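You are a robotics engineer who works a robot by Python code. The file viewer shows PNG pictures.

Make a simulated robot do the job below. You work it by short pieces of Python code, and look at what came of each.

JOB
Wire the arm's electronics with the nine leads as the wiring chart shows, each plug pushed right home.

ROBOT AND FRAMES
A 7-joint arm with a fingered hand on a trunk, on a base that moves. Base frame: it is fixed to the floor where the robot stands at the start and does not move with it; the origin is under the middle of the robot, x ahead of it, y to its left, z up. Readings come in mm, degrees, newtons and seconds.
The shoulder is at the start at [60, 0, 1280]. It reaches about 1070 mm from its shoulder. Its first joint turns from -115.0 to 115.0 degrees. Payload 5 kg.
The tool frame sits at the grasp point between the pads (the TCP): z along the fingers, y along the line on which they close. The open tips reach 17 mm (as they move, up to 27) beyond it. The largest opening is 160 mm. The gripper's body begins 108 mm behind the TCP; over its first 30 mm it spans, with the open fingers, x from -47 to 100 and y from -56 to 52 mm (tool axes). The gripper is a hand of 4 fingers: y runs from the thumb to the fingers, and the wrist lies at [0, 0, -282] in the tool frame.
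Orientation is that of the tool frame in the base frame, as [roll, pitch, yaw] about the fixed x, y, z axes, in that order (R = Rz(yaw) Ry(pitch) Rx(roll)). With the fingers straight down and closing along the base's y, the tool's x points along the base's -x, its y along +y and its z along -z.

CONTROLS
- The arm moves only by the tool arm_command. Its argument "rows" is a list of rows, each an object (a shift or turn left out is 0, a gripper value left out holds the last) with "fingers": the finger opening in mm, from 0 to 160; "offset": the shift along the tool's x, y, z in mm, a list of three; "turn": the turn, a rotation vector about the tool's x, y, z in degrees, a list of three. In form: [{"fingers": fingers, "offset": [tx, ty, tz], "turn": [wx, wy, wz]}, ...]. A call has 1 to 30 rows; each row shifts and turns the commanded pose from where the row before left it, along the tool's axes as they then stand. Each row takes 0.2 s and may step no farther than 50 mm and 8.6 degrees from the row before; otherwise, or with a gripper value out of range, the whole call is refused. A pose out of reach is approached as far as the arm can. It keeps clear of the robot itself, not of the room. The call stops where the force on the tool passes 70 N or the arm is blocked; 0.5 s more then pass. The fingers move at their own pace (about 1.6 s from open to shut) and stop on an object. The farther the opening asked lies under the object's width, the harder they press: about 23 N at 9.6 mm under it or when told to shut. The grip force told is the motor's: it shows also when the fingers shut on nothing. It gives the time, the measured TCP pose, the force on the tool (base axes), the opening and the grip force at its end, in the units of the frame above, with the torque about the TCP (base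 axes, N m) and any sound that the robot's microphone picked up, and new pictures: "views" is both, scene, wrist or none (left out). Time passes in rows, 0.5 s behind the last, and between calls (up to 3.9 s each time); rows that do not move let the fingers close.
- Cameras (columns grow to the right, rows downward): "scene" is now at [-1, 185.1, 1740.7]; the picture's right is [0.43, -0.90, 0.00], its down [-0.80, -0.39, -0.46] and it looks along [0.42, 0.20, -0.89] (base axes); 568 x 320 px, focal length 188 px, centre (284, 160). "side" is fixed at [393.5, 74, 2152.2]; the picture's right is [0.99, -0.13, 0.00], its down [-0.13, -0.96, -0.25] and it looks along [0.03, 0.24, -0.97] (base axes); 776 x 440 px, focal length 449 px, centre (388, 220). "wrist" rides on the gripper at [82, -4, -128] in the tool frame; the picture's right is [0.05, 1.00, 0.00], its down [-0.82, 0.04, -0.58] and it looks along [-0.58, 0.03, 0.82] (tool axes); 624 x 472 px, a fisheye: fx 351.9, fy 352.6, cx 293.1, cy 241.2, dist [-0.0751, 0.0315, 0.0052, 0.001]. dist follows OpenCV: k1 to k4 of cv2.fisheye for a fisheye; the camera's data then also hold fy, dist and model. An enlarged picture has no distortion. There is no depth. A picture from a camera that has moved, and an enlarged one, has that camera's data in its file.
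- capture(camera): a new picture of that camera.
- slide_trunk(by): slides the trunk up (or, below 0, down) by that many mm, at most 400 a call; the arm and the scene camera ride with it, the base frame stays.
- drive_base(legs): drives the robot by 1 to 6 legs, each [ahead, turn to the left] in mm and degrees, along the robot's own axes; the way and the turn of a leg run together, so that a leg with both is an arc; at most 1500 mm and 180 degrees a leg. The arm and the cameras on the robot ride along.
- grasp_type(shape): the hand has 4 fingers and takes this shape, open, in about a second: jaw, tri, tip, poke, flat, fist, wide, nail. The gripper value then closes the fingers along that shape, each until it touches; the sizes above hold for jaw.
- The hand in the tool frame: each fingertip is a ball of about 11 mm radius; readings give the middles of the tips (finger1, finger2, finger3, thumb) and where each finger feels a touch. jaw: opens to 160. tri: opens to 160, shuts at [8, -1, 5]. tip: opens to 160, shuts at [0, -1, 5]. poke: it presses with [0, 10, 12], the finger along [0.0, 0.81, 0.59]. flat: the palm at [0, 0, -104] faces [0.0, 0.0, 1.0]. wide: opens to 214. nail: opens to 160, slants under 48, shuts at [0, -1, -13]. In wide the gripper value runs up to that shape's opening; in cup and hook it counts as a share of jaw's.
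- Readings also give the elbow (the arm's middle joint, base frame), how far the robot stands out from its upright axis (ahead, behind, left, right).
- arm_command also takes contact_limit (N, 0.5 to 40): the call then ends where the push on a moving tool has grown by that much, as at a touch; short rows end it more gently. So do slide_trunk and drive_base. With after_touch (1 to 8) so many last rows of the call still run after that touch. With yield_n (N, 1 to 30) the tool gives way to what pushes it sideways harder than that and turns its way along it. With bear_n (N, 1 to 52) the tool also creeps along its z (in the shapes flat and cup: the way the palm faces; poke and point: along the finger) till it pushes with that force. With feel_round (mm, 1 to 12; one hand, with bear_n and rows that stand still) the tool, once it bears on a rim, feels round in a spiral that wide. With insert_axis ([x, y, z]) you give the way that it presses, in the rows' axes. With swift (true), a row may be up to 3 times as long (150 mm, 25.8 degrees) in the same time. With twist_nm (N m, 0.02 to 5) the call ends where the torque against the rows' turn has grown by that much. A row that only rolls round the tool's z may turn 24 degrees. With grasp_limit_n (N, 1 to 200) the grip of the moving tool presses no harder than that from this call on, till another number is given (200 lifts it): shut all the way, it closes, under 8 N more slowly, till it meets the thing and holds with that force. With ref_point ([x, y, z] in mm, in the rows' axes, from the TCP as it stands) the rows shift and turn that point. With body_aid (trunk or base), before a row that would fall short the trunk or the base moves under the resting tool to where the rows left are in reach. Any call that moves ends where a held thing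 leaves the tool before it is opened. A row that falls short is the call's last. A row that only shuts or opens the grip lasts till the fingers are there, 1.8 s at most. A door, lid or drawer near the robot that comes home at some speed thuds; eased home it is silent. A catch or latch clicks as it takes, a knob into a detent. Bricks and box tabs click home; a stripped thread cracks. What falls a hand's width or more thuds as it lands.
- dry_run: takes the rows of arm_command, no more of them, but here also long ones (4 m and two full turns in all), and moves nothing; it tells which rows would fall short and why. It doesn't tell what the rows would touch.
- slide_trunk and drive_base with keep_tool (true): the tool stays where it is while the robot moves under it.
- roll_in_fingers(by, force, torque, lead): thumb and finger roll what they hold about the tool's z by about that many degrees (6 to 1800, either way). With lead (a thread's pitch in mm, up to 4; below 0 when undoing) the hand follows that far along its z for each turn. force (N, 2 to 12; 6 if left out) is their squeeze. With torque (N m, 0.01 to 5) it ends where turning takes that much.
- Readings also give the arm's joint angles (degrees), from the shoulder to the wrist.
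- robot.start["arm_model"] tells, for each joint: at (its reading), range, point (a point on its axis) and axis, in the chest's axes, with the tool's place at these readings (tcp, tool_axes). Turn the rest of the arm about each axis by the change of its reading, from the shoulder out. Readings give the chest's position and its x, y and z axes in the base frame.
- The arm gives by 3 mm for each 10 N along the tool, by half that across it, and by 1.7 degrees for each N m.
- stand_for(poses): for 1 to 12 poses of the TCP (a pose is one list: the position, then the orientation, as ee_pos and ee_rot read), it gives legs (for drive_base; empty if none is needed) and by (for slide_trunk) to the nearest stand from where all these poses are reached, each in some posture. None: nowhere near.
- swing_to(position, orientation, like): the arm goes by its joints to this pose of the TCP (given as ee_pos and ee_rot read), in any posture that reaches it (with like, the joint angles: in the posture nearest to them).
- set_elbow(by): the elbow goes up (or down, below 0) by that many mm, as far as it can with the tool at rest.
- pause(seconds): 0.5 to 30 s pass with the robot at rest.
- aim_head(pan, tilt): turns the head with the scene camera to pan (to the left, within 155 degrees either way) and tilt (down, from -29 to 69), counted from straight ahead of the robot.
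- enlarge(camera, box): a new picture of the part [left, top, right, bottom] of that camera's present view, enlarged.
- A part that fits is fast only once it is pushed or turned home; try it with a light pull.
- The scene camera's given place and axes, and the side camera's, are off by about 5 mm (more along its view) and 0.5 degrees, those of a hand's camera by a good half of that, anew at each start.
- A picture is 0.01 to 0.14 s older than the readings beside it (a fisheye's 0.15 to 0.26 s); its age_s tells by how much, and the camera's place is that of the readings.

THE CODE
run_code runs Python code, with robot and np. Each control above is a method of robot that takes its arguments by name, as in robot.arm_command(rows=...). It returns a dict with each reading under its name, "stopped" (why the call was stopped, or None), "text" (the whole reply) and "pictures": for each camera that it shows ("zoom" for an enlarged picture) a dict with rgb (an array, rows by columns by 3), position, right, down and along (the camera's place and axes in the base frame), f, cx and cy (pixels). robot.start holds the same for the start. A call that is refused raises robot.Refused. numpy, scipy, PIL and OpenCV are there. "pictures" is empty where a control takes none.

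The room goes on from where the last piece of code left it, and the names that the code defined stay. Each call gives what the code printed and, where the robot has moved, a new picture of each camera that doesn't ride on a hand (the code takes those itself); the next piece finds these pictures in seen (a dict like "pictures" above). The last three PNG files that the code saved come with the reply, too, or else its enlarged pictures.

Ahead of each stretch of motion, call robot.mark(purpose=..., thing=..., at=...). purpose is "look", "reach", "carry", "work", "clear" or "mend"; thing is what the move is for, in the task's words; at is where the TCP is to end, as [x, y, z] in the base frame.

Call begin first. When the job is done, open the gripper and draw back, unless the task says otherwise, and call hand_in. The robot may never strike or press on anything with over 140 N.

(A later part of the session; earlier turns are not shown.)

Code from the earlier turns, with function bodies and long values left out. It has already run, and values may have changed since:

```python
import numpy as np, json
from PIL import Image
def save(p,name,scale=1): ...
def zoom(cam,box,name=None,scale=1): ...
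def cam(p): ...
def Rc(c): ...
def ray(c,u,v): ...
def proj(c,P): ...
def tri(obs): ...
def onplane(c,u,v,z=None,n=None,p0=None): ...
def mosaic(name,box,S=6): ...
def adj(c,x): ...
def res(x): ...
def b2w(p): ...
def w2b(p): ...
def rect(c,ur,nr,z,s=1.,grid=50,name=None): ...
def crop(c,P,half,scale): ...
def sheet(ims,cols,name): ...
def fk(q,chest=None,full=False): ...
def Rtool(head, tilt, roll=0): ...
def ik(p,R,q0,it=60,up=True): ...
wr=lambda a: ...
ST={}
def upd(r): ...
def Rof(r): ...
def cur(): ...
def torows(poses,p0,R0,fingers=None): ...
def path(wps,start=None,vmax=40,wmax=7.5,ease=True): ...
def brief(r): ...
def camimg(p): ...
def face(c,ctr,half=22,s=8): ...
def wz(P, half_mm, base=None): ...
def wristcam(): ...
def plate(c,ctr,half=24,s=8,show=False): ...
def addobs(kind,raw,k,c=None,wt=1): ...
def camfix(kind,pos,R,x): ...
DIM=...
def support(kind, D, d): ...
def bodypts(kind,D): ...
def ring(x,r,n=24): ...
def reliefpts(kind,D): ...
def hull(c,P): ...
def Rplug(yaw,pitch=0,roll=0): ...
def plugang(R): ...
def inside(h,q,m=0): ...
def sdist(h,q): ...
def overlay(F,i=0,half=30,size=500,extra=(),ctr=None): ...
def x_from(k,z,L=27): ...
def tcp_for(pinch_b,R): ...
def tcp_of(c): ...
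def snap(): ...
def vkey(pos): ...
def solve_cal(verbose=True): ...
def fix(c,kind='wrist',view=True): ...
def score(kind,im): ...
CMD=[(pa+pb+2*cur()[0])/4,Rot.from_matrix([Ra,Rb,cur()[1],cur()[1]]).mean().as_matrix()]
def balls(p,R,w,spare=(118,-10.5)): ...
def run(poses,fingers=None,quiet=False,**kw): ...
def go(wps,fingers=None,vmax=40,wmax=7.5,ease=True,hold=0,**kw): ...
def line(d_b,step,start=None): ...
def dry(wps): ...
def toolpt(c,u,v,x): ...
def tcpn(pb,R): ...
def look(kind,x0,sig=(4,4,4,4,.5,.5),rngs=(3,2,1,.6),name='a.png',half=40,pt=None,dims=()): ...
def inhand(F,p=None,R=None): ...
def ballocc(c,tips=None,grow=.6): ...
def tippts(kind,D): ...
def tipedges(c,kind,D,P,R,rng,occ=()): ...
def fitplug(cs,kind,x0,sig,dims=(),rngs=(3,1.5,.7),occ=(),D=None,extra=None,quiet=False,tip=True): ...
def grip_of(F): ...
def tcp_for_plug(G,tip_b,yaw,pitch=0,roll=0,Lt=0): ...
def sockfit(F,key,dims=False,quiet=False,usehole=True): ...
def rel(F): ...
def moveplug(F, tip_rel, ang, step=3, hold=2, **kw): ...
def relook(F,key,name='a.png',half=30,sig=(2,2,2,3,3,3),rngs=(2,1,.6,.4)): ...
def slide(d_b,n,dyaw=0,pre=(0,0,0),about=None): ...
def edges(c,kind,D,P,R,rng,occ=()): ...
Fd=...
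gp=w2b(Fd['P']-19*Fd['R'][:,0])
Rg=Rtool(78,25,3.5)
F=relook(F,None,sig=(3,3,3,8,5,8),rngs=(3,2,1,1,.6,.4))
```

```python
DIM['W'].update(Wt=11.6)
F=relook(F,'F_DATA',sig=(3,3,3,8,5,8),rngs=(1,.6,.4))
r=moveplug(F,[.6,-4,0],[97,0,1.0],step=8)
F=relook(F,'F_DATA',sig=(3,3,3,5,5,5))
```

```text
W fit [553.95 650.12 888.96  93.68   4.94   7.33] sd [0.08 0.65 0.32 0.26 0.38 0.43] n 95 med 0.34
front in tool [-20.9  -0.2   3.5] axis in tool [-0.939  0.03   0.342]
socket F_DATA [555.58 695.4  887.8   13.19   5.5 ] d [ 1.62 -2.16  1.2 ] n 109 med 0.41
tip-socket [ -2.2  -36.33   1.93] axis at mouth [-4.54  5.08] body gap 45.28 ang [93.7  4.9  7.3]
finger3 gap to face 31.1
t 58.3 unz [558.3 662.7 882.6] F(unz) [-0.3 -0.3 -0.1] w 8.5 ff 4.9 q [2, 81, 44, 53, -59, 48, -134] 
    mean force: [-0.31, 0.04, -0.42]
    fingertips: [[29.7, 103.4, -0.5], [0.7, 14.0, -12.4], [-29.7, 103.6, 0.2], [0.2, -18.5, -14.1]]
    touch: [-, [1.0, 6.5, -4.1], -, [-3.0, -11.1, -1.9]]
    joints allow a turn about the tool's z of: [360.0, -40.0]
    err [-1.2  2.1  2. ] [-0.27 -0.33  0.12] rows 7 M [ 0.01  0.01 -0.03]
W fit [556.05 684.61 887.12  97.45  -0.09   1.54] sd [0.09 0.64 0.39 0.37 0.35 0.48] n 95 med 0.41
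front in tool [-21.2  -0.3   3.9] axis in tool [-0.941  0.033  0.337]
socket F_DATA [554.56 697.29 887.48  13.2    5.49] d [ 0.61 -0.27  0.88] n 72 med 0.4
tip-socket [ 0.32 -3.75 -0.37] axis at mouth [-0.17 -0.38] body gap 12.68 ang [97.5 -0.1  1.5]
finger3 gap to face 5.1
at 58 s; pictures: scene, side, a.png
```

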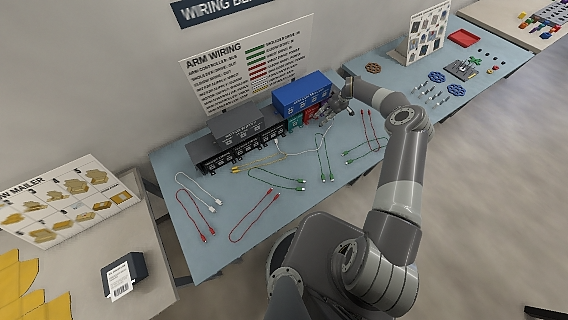

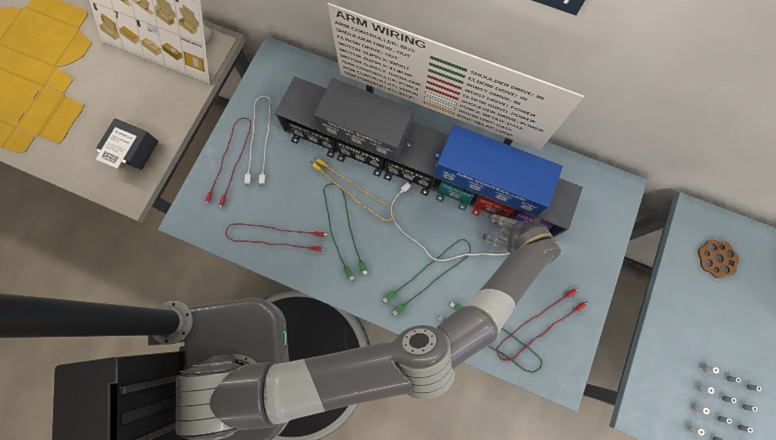

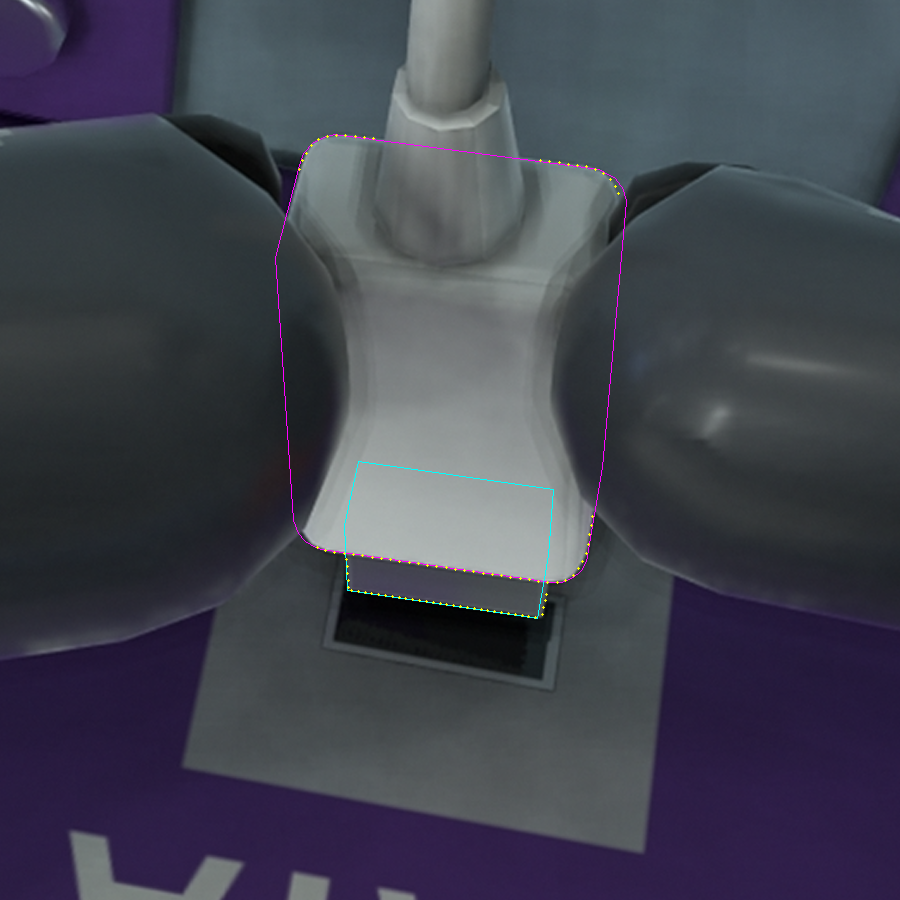

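```python
robot.mark(purpose='work',thing='white lead plug into FORCE METER: DATA',at=(CMD[0]+b2w([0,12,0])).round().tolist())
r=run(slide([-.7,5.8,0],6,0,(.3,0,.5)),contact_limit=3.5)
F=relook(F,'F_DATA',name='b.png')
r=run([tuple(CMD)]*4,fingers=0,grasp_limit_n=1.5)
F=relook(F,'F_DATA')
```

```text
t 60.0 unz [556.5 668.2 883.2] F(unz) [ 0.4 -2.2  0.8] w 8.4 ff 9.4 q [1, 82, 44, 52, -59, 48, -134] 
    fingertips: [[29.5, 100.1, 1.1], [0.7, 14.0, -12.4], [-30.4, 97.0, 2.9], [0.2, -18.5, -14.1]]
    touch: [[35.2, 106.2, 9.5], [0.5, 6.3, -2.4], -, [0.1, -11.0, -2.3]]
    joints allow a turn about the tool's z of: [350.0, -40.0]
    err [-2.6  1.7  2.1] [-0.29 -0.23  0.05] rows 6 M [-0.09  0.18 -0.01]
W fit [557.52 685.83 889.07  98.12   3.27  -0.37] sd [0.08 0.62 0.39 0.23 0.38 0.46] n 94 med 0.26
front in tool [-18.2  -0.7   1.5] axis in tool [-0.958  0.039  0.282]
socket F_DATA [555.85 696.81 888.    13.2    5.49] d [ 1.89 -0.75  1.4 ] n 56 med 0.21
tip-socket [ 0.41 -2.09  1.58] axis at mouth [0.11 1.7 ] body gap 10.98 ang [98.1  3.3 -0.4]
finger3 gap to face -2.6
t 61.3 unz [558.1 668.2 882.2] F(unz) [-0.6 -1.   0.7] w 8.3 ff 1.7 q [1, 82, 44, 52, -59, 48, -134] 
    mean force: [-0.85, -1.16, 0.79]
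    fingertips: [[29.9, 114.3, -6.4], [0.7, 14.0, -12.4], [-30.2, 114.1, -7.2], [0.2, -18.5, -14.1]]
    touch: [-, [-1.4, 5.3, -2.0], -, [1.3, -11.0, -2.3]]
    joints allow a turn about the tool's z of: [350.0, -40.0]
    err [-0.9  1.8  1.1] [-0.17 -0.31  0.12] rows 4 M [0.02 0.02 0.04]
W fit [556.49 689.63 886.69  97.35   8.08  -2.62] sd [0.07 0.41 0.24 0.2  0.41 0.48] n 105 med 0.51
front in tool [-20.8  -0.8   4.6] axis in tool [-0.979  0.014  0.203]
socket F_DATA [555.1  696.82 887.89  13.2    5.5 ] d [ 1.14 -0.74  1.29] n 50 med 0.34
tip-socket [0.25 1.65 0.07] axis at mouth [ 0.47 -0.17] body gap 7.19 ang [97.4  8.1 -2.6]
finger3 gap to face 2.6
at 61 s; pictures: scene, side, b.png, a.png
```

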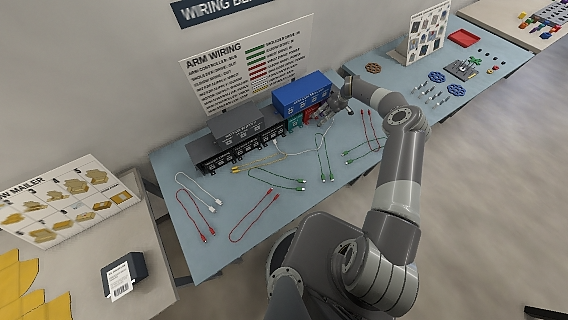

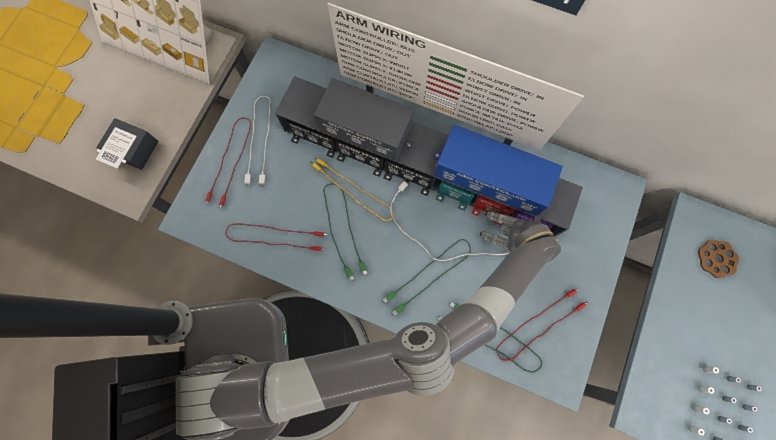

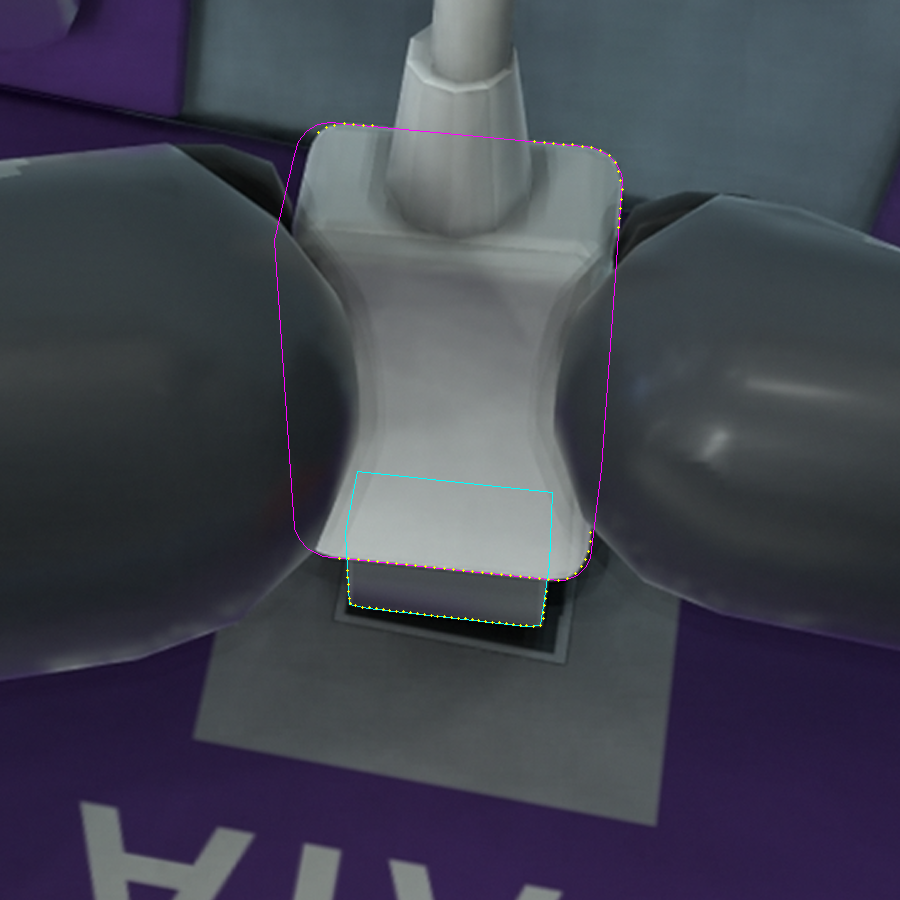

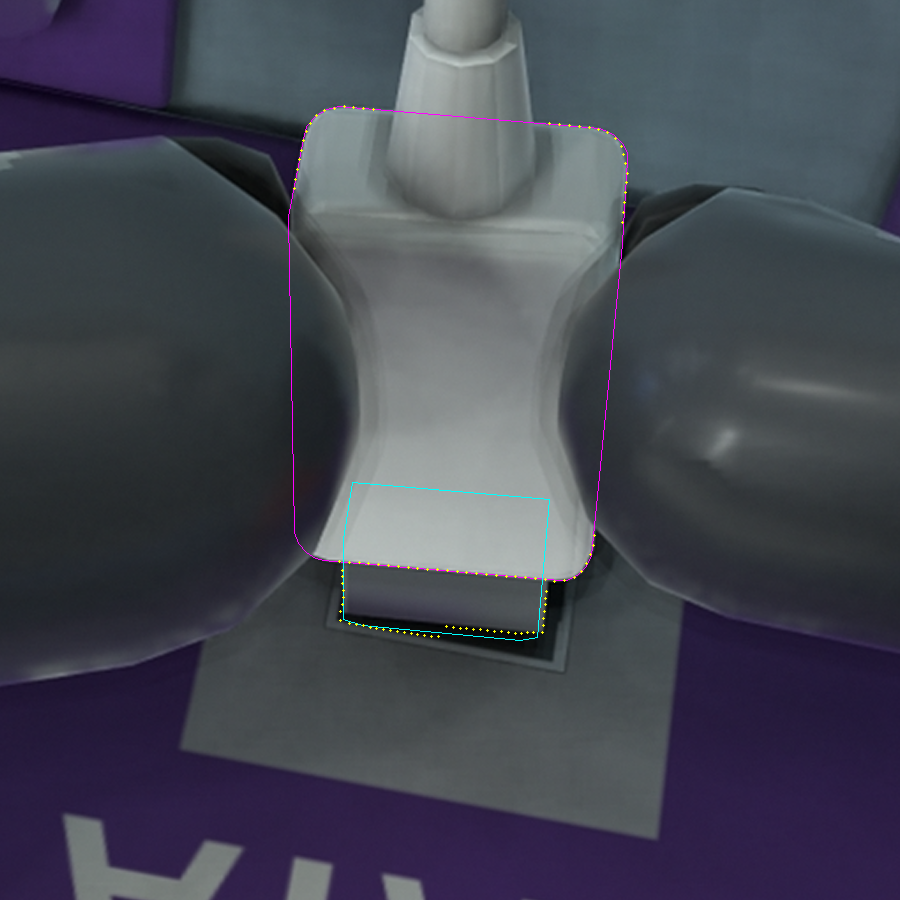

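```python
a=slide([-1.0,0.3,3.4],5); 
r=run(a+line([-.3,2.4,.3],.6,a[-1])+[(a[-1][0]+b2w([-.3,2.4,.3]),a[-1][1])],contact_limit=5,grasp_limit_n=2.5)
F=relook(F,'F_DATA',sig=(3,3,3,5,8,5),rngs=(3,2,1,.6,.4))
```

```text
t 63.7 unz [557.4 670.2 887.1] F(unz) [-0.2 -0.  -1. ] w 8.4 ff 2.6 q [1, 82, 44, 52, -59, 48, -134] 
    fingertips: [[29.3, 115.0, -6.5], [0.7, 14.0, -12.4], [-29.8, 112.9, -6.5], [0.2, -18.5, -14.1]]
    touch: [-, [1.8, 6.8, -1.5], -, [1.6, -10.7, -1.1]]
    joints allow a turn about the tool's z of: [350.0, -40.0]
    err [-0.3  1.1  2.3] [-0.17 -0.31  0.02] rows 11 M [0.01 0.03 0.  ]
W fit [557.24 689.39 890.01  96.95  12.94  -3.22] sd [0.12 0.37 0.21 0.29 0.56 0.56] n 67 med 0.22
front in tool [-18.3  -1.1   3.3] axis in tool [-0.993 -0.001  0.121]
socket F_DATA [555.8  697.58 886.56  13.2    5.5 ] d [ 1.85  0.02 -0.04] n 31 med 0.07
tip-socket [0.37 0.52 5.47] axis at mouth [0.44 5.35] body gap 8.19 ang [96.9 12.9 -3.2]
finger3 gap to face 0.6
at 64 s; pictures: scene, side, a.png
```

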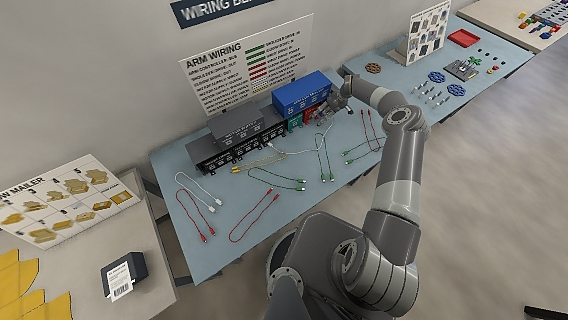

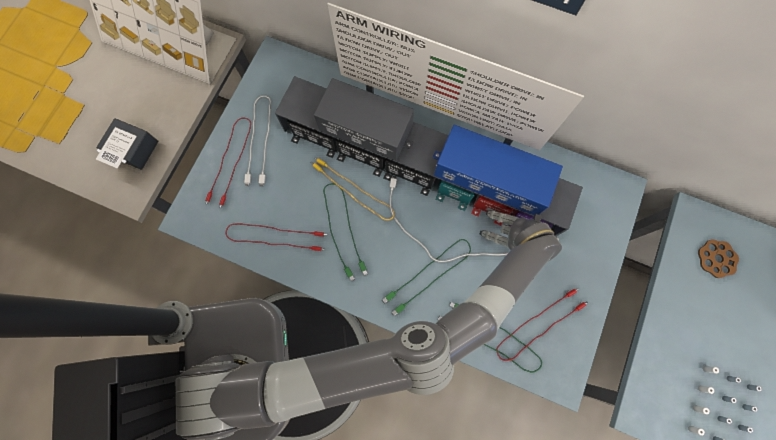

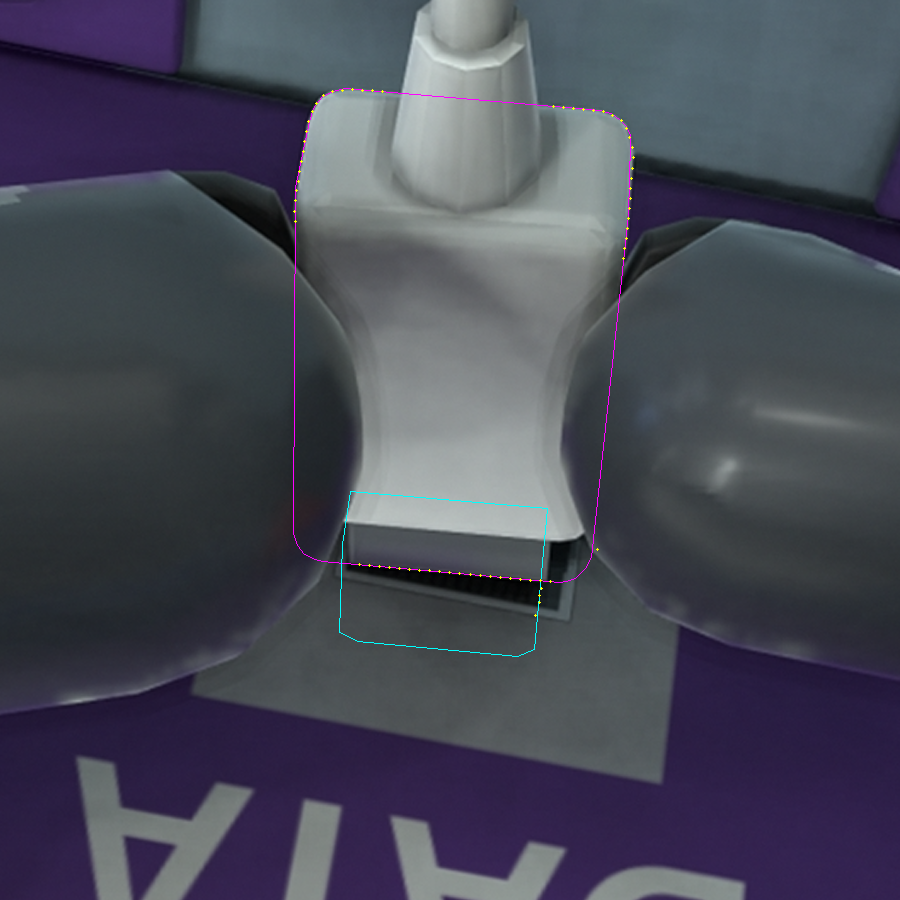

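```python
def refit(F,key,x0,sig=(2,2,2,3,3,3),rngs=(1.2,1,.6,.4),name='a.png',half=25):
    G=fitplug(F['cs'],F['kind'],x0,sig,rngs=rngs,occ=ballocc(F['c'])); G.update(tcp=F['tcp'],z=F['z'],c=F['c']); p,R=G['tcp']
    print('front in tool',(R.T@(G['P']-p)).round(1),'axis in tool',(R.T@G['R'][:,0]).round(3))
    if key: sockfit(G,key); rel(G)
    overlay(G,0,half,900,ctr=G['P']-G['R'][:,0]*6).save(name); return G
def close(F,name='b.png'):
    c=ST['cam']; x,y=proj(fix(c,view=False),b2w(F['S'])); zz=camimg(zoom('wrist',[x-30,y-30,x+30,y+30]))
    im=(np.clip(zz['rgb']/170.,0,1)**.7*255).astype(np.uint8); Image.fromarray(im).crop((130,170,494,454)).resize((1274,994),Image.LANCZOS).save(name); return zz
F=refit(F,'F_DATA',[557.2,689.9,886.6,97,1.5,-2]); zz=close(F)
```

```text
W fit [557.12 689.39 886.07  96.93   1.24  -2.13] sd [0.09 0.38 0.27 0.21 0.26 0.48] n 100 med 0.42
front in tool [-17.   -0.5   7. ] axis in tool [-0.948  0.024  0.318]
socket F_DATA [555.95 696.58 887.1   13.2    5.49] d [ 2.   -0.98  0.5 ] n 45 med 0.24
tip-socket [ 0.08  1.74 -0.84] axis at mouth [ 0.29 -0.88] body gap 7.19 ang [96.9  1.2 -2.1]
finger3 gap to face -0.4
at 64 s; pictures: a.png, b.png
```

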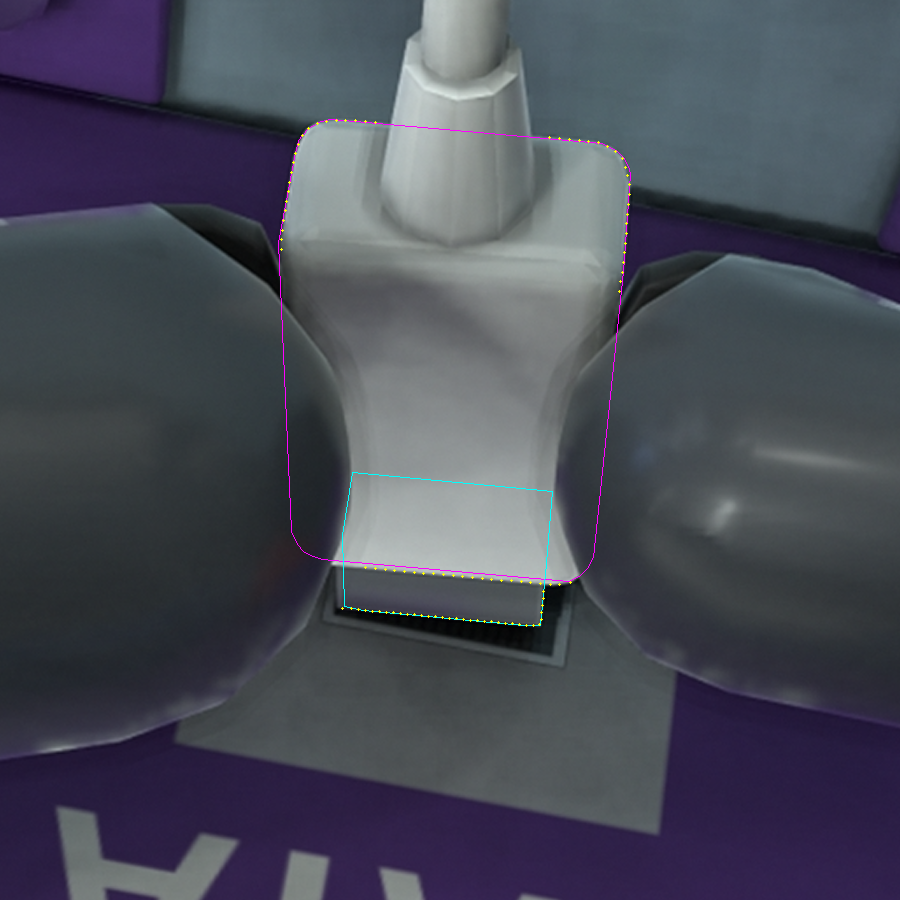

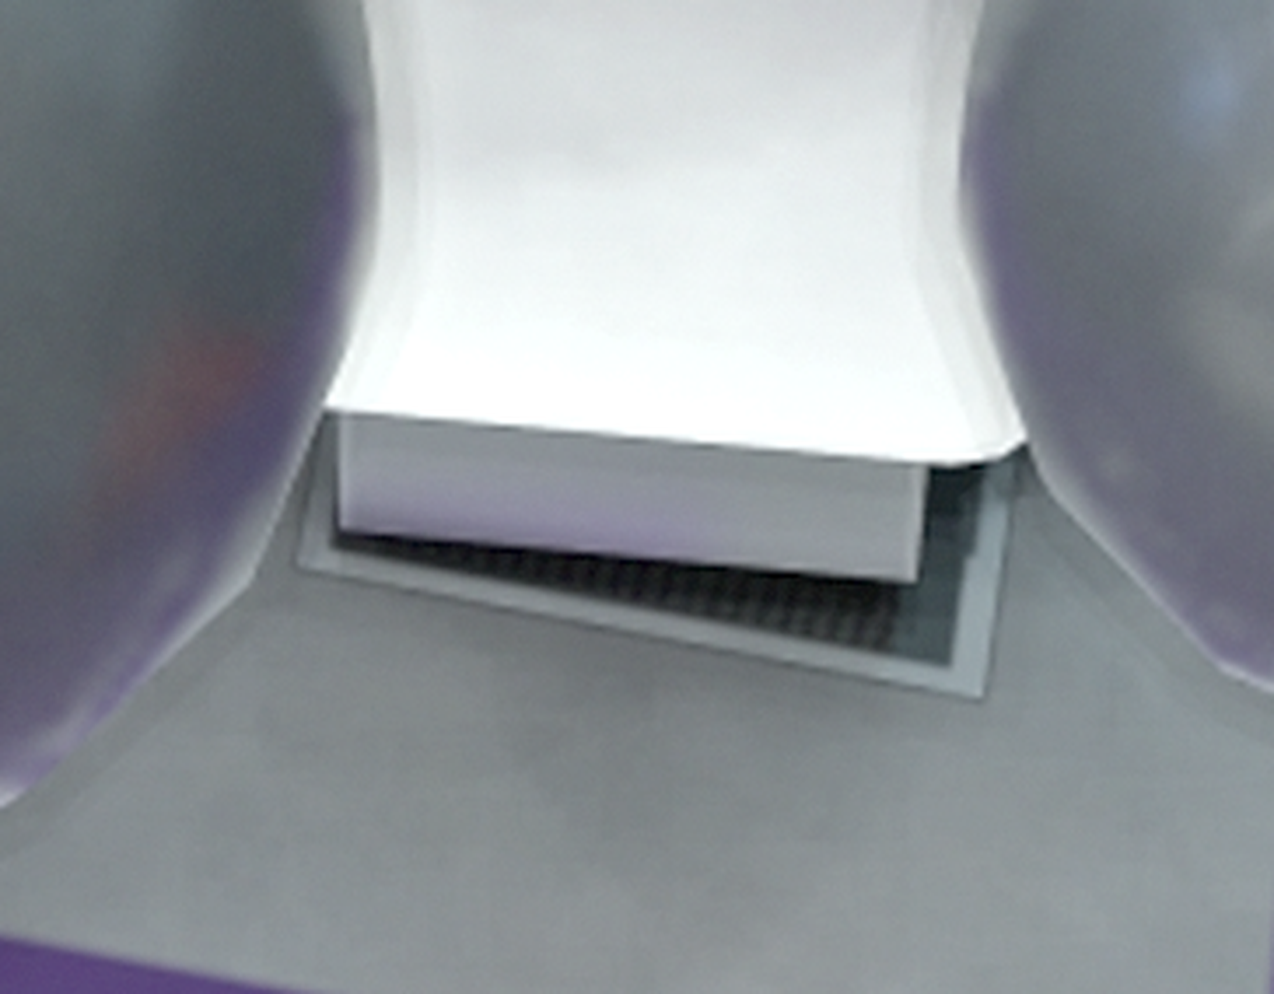

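```python
def about(F,d_b,dang,n,start=None,pre=(0,0,0)):
    p,R=start or CMD; p0,R0=F['tcp']; a=CMD[0]+(F['P']+F['R'][:,0]*F['D']['Lt']-p0); a=a+(p-CMD[0]); out=[]
    for i in range(1,n+1):
        dR=Rplug(*(F['x'][3:]+np.array(dang)*i/n))@F['R'].T; out.append((a+dR@(p-a)+b2w(np.array(pre)+np.array(d_b)*i/n),dR@R))
    return out
a=about(F,[-1.3,0,0.1],[1.0,0,2],4,pre=(0,-.4,0))
r=run(a+[a[-1]]*2,grasp_limit_n=2.0)
F=relook(F,'F_DATA',sig=(2,2,2,3,4,4),rngs=(1.2,1,.6,.4)); zz=close(F)
```

```text
t 65.1 unz [557.  670.4 885.6] F(unz) [ 0.3 -0.4 -0.7] w 8.2 ff 1.6 q [1, 83, 46, 49, -58, 52, -139] 
    mean force: [0.07, -0.47, -0.13]
    fingertips: [[30.4, 119.4, -9.4], [-0.3, 13.9, -10.7], [-29.8, 115.0, -6.5], [0.2, -18.5, -14.1]]
    touch: [-, [5.8, 7.1, -2.2], -, [0.5, -10.6, -1.8]]
    joints allow a turn about the tool's z of: [350.0, -30.0]
    err [0.  1.6 0.6] [-0.14 -0.62 -0.  ] rows 6 M [ 0.    0.   -0.02]
W fit [555.67 688.4  885.42  97.23   2.48  -1.58] sd [0.09 0.37 0.26 0.21 0.26 0.49] n 99 med 0.36
front in tool [-16.9  -1.    6.8] axis in tool [-0.954  0.008  0.299]
socket F_DATA [555.14 696.64 886.46  13.2    5.49] d [ 1.18 -0.92 -0.14] n 44 med 0.33
tip-socket [-0.6   0.68 -0.66] axis at mouth [-0.52 -0.69] body gap 8.24 ang [97.2  2.5 -1.6]
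finger3 gap to face 3.1
at 65 s; pictures: scene, side, a.png, b.png
```

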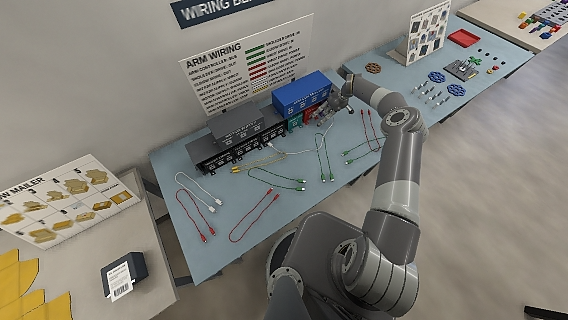

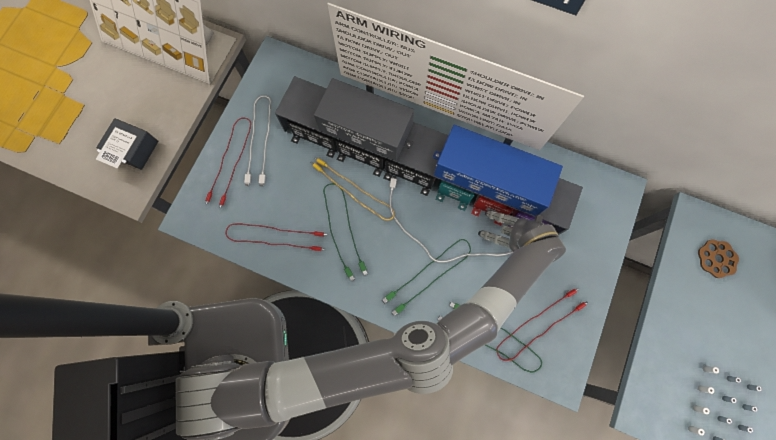

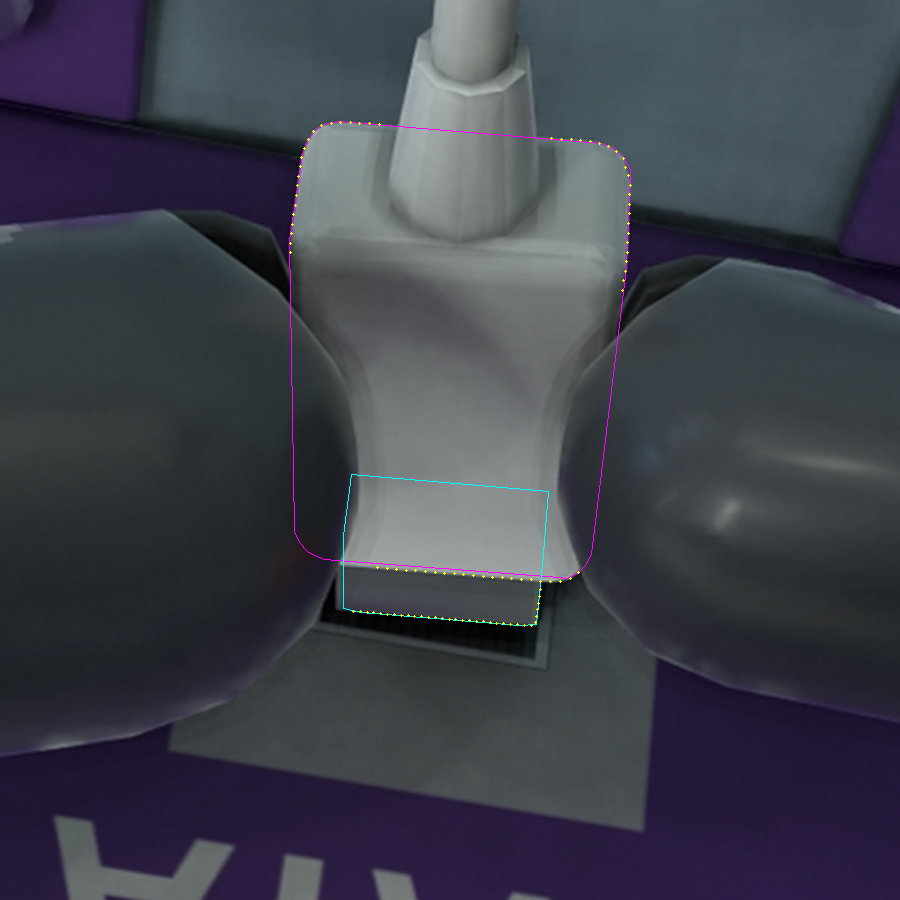

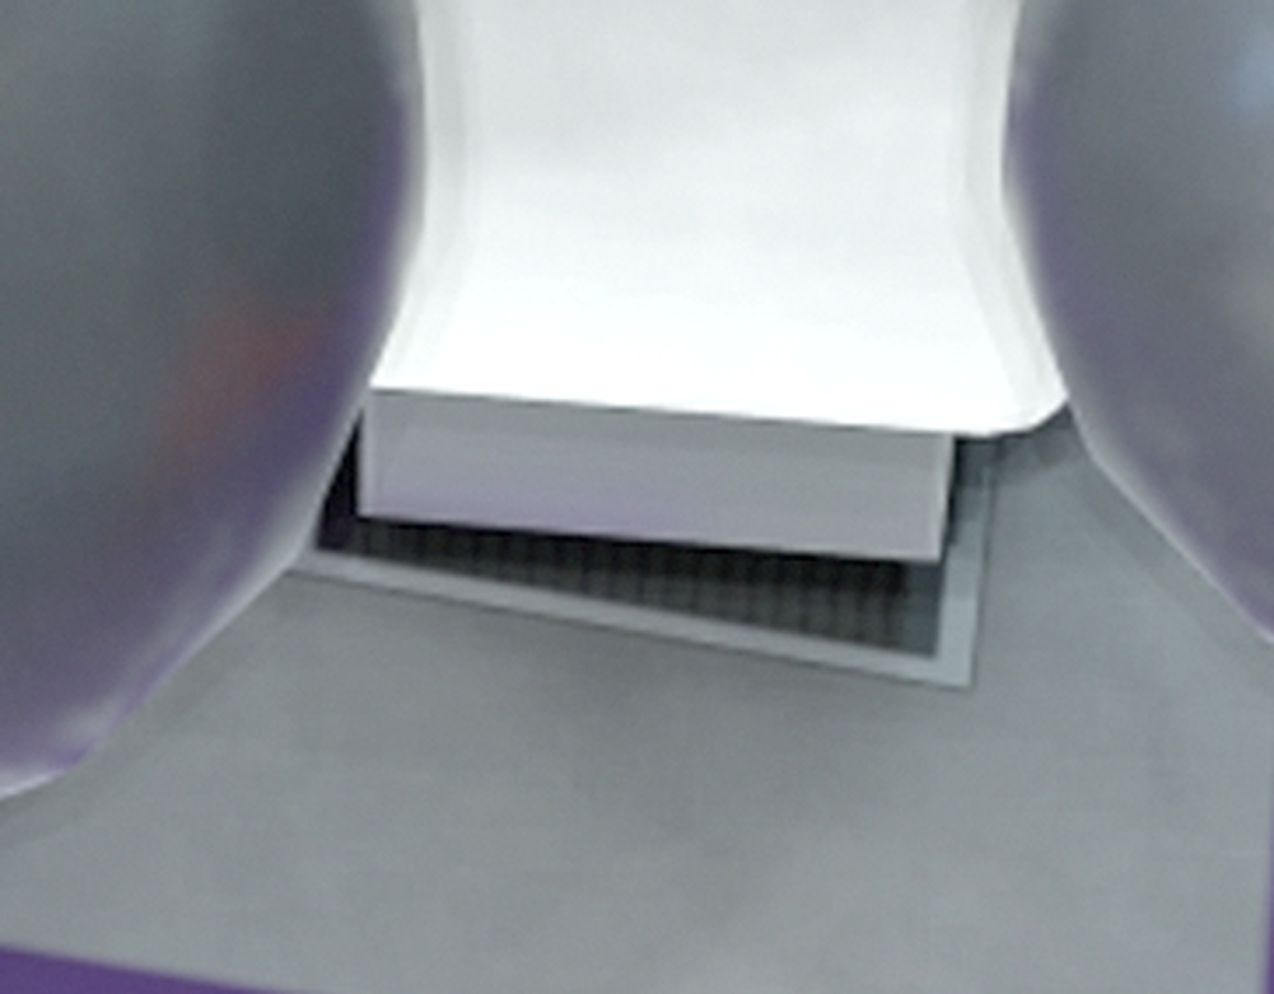

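```python
a=slide([0.1,3.3,0.3],6,0,(0.1,0,.4))
r=run(a+[a[-1]]*2)
F=relook(F,'F_DATA',sig=(2,2,2,3,4,4),rngs=(2,1.2,1,.6,.4)); zz=close(F)
```

```text
t 67.0 unz [557.  672.3 886.9] F(unz) [-0.2 -0.4  0. ] w 8.2 ff 1.8 q [0, 83, 46, 48, -58, 52, -139] 
    mean force: [-0.67, -0.6, -0.38]
    fingertips: [[30.4, 119.4, -9.4], [-0.3, 13.9, -10.7], [-29.8, 115.0, -6.5], [0.2, -18.5, -14.1]]
    touch: [-, [3.8, 7.4, -1.9], -, [0.5, -11.0, -1.9]]
    joints allow a turn about the tool's z of: [350.0, -30.0]
    err [-0.2  0.3  1.2] [-0.14 -0.62 -0.  ] rows 8 M [ 0.03  0.03 -0.01]
W fit [554.5  688.76 887.13  96.9    1.4   -1.74] sd [0.09 0.32 0.24 0.2  0.23 0.48] n 101 med 0.36
front in tool [-14.7  -1.    6.8] axis in tool [-0.948  0.003  0.317]
socket F_DATA [553.76 696.89 887.78  13.2    5.5 ] d [-0.2  -0.67  1.18] n 36 med 0.29
tip-socket [-0.33  0.81 -0.43] axis at mouth [-0.23 -0.45] body gap 8.12 ang [96.9  1.4 -1.7]
finger3 gap to face 0.9
at 67 s; pictures: scene, side, a.png, b.png
```

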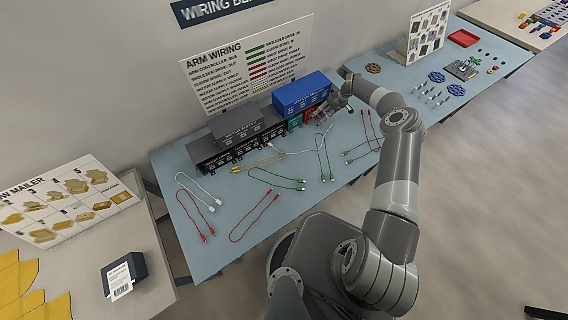

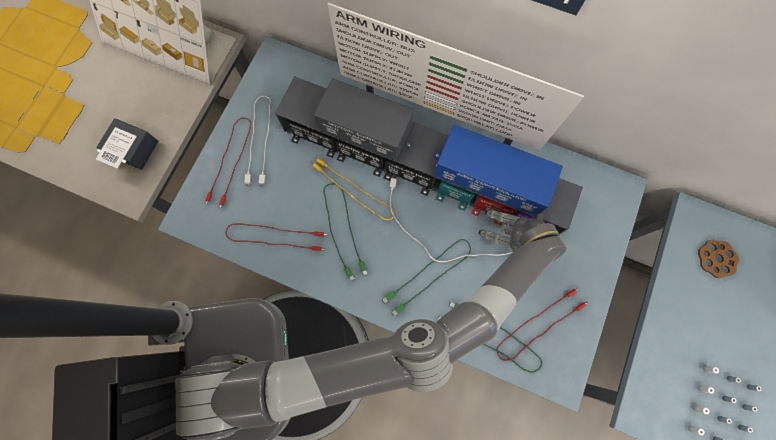

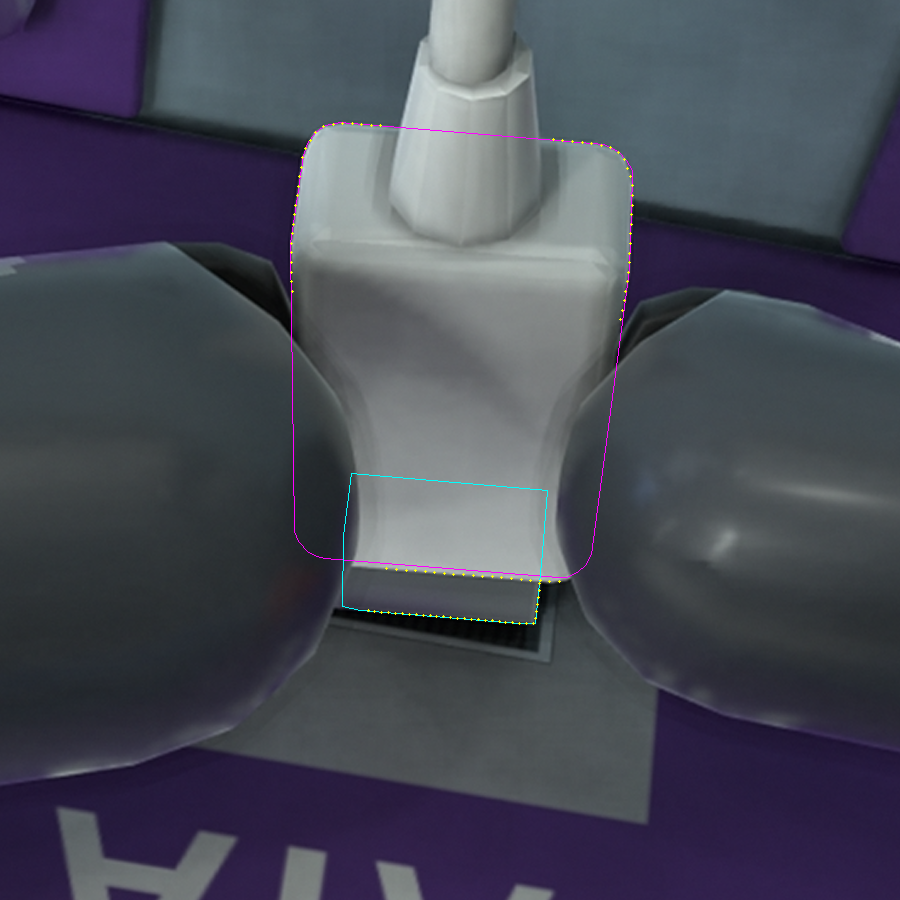

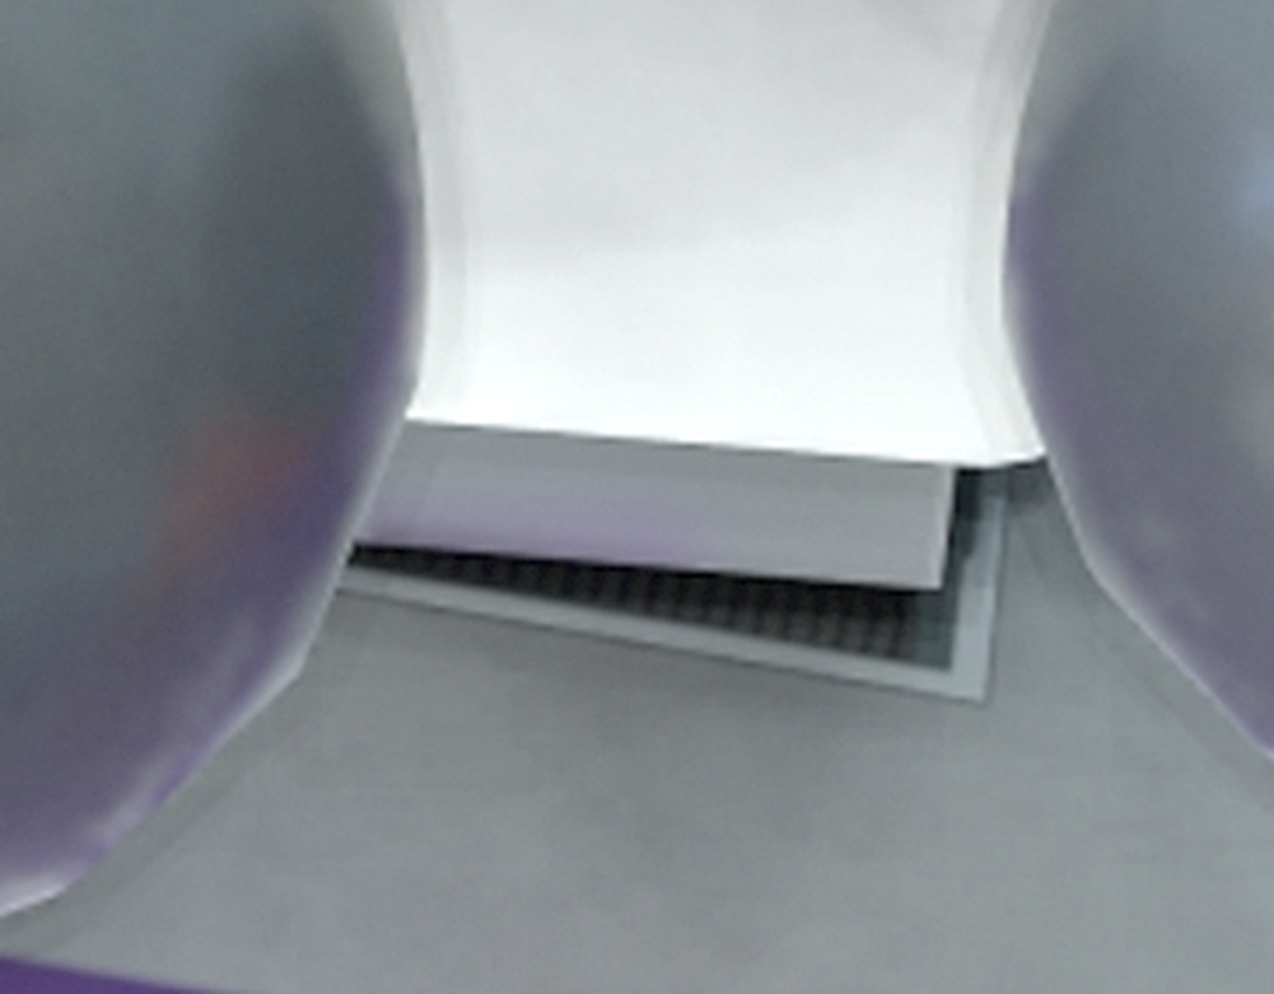

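```python
a=about(F,[0,0,0.2],[0,0,3.5],4,pre=(0,-.5,0))
r=run(a+[a[-1]]*2)
F=relook(F,'F_DATA',sig=(2,2,2,3,4,4),rngs=(2,1.2,1,.6,.4)); zz=close(F,'c.png')
a=slide([0,6,0],8)
r=run(a+[a[-1]]*2,contact_limit=9)
F['tcp']=(F['tcp'][0]+b2w([0,2,0]),F['tcp'][1])
F=relook(F,'F_DATA',sig=(3,3,3,3,4,4),rngs=(3,2,1.2,1,.6,.4)); zz=close(F)
```

```text
t 68.3 unz [559.2 670.8 887.8] F(unz) [ 0.6 -0.7 -0.2] w 8.2 ff 2.3 q [-1, 86, 47, 41, -56, 59, -146] 
    mean force: [-0.66, -0.15, -0.09]
    fingertips: [[30.4, 119.4, -9.4], [-0.3, 13.9, -10.7], [-29.8, 115.0, -6.5], [0.2, -18.5, -14.1]]
    touch: [-, [3.4, 6.4, -2.1], -, [3.0, -11.1, -2.0]]
    joints allow a turn about the tool's z of: [340.0, -30.0]
    err [ 1.9 -0.7  1.9] [-0.11 -0.45 -0.15] rows 6 M [-0.01  0.01  0.02]
W fit [557.29 688.05 886.97  97.6    0.67   2.17] sd [0.1  0.31 0.23 0.22 0.23 0.47] n 103 med 0.31
front in tool [-14.2  -0.7   7.1] axis in tool [-0.944  0.017  0.33 ]
socket F_DATA [555.41 696.94 887.36  13.2    5.5 ] d [ 1.45 -0.62  0.76] n 37 med 0.19
tip-socket [ 0.69  0.04 -0.28] axis at mouth [ 0.69 -0.28] body gap 8.89 ang [97.6  0.7  2.2]
finger3 gap to face 1.3
t 70.7 unz [556.7 676.8 887.5] F(unz) [ 0.7 -3.8 -0.3] w 8.2 ff 1.6 q [-2, 86, 47, 39, -56, 60, -147] 
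    mean force: [-1.9, -3.04, -0.59]
    fingertips: [[30.4, 119.4, -9.4], [-0.3, 13.9, -10.7], [-29.8, 115.0, -6.5], [0.2, -18.5, -14.1]]
    touch: [-, [4.0, 7.4, -1.3], [-38.9, 113.2, -4.1], [6.7, -10.6, -1.2]]
    joints allow a turn about the tool's z of: [340.0, -20.0]
    err [-0.5 -0.7  1.6] [-0.12 -0.36  0.49] rows 10 M [0.01 0.04 0.28]
W fit [556.66 688.04 885.75  98.1    4.02   4.2 ] sd [0.11 0.25 0.2  0.27 0.24 0.52] n 112 med 0.37
front in tool [-9.7 -0.5  6. ] axis in tool [-0.962  0.018  0.272]
socket F_DATA [554.62 697.18 886.38  13.2    5.5 ] d [ 0.66 -0.37 -0.22] n 29 med 0.33
tip-socket [ 0.78 -0.25  0.  ] axis at mouth [0.74 0.02] body gap 9.14 ang [98.1  4.   4.2]
finger3 gap to face -2.3
at 71 s; pictures: scene, side, c.png, a.png, b.png
```

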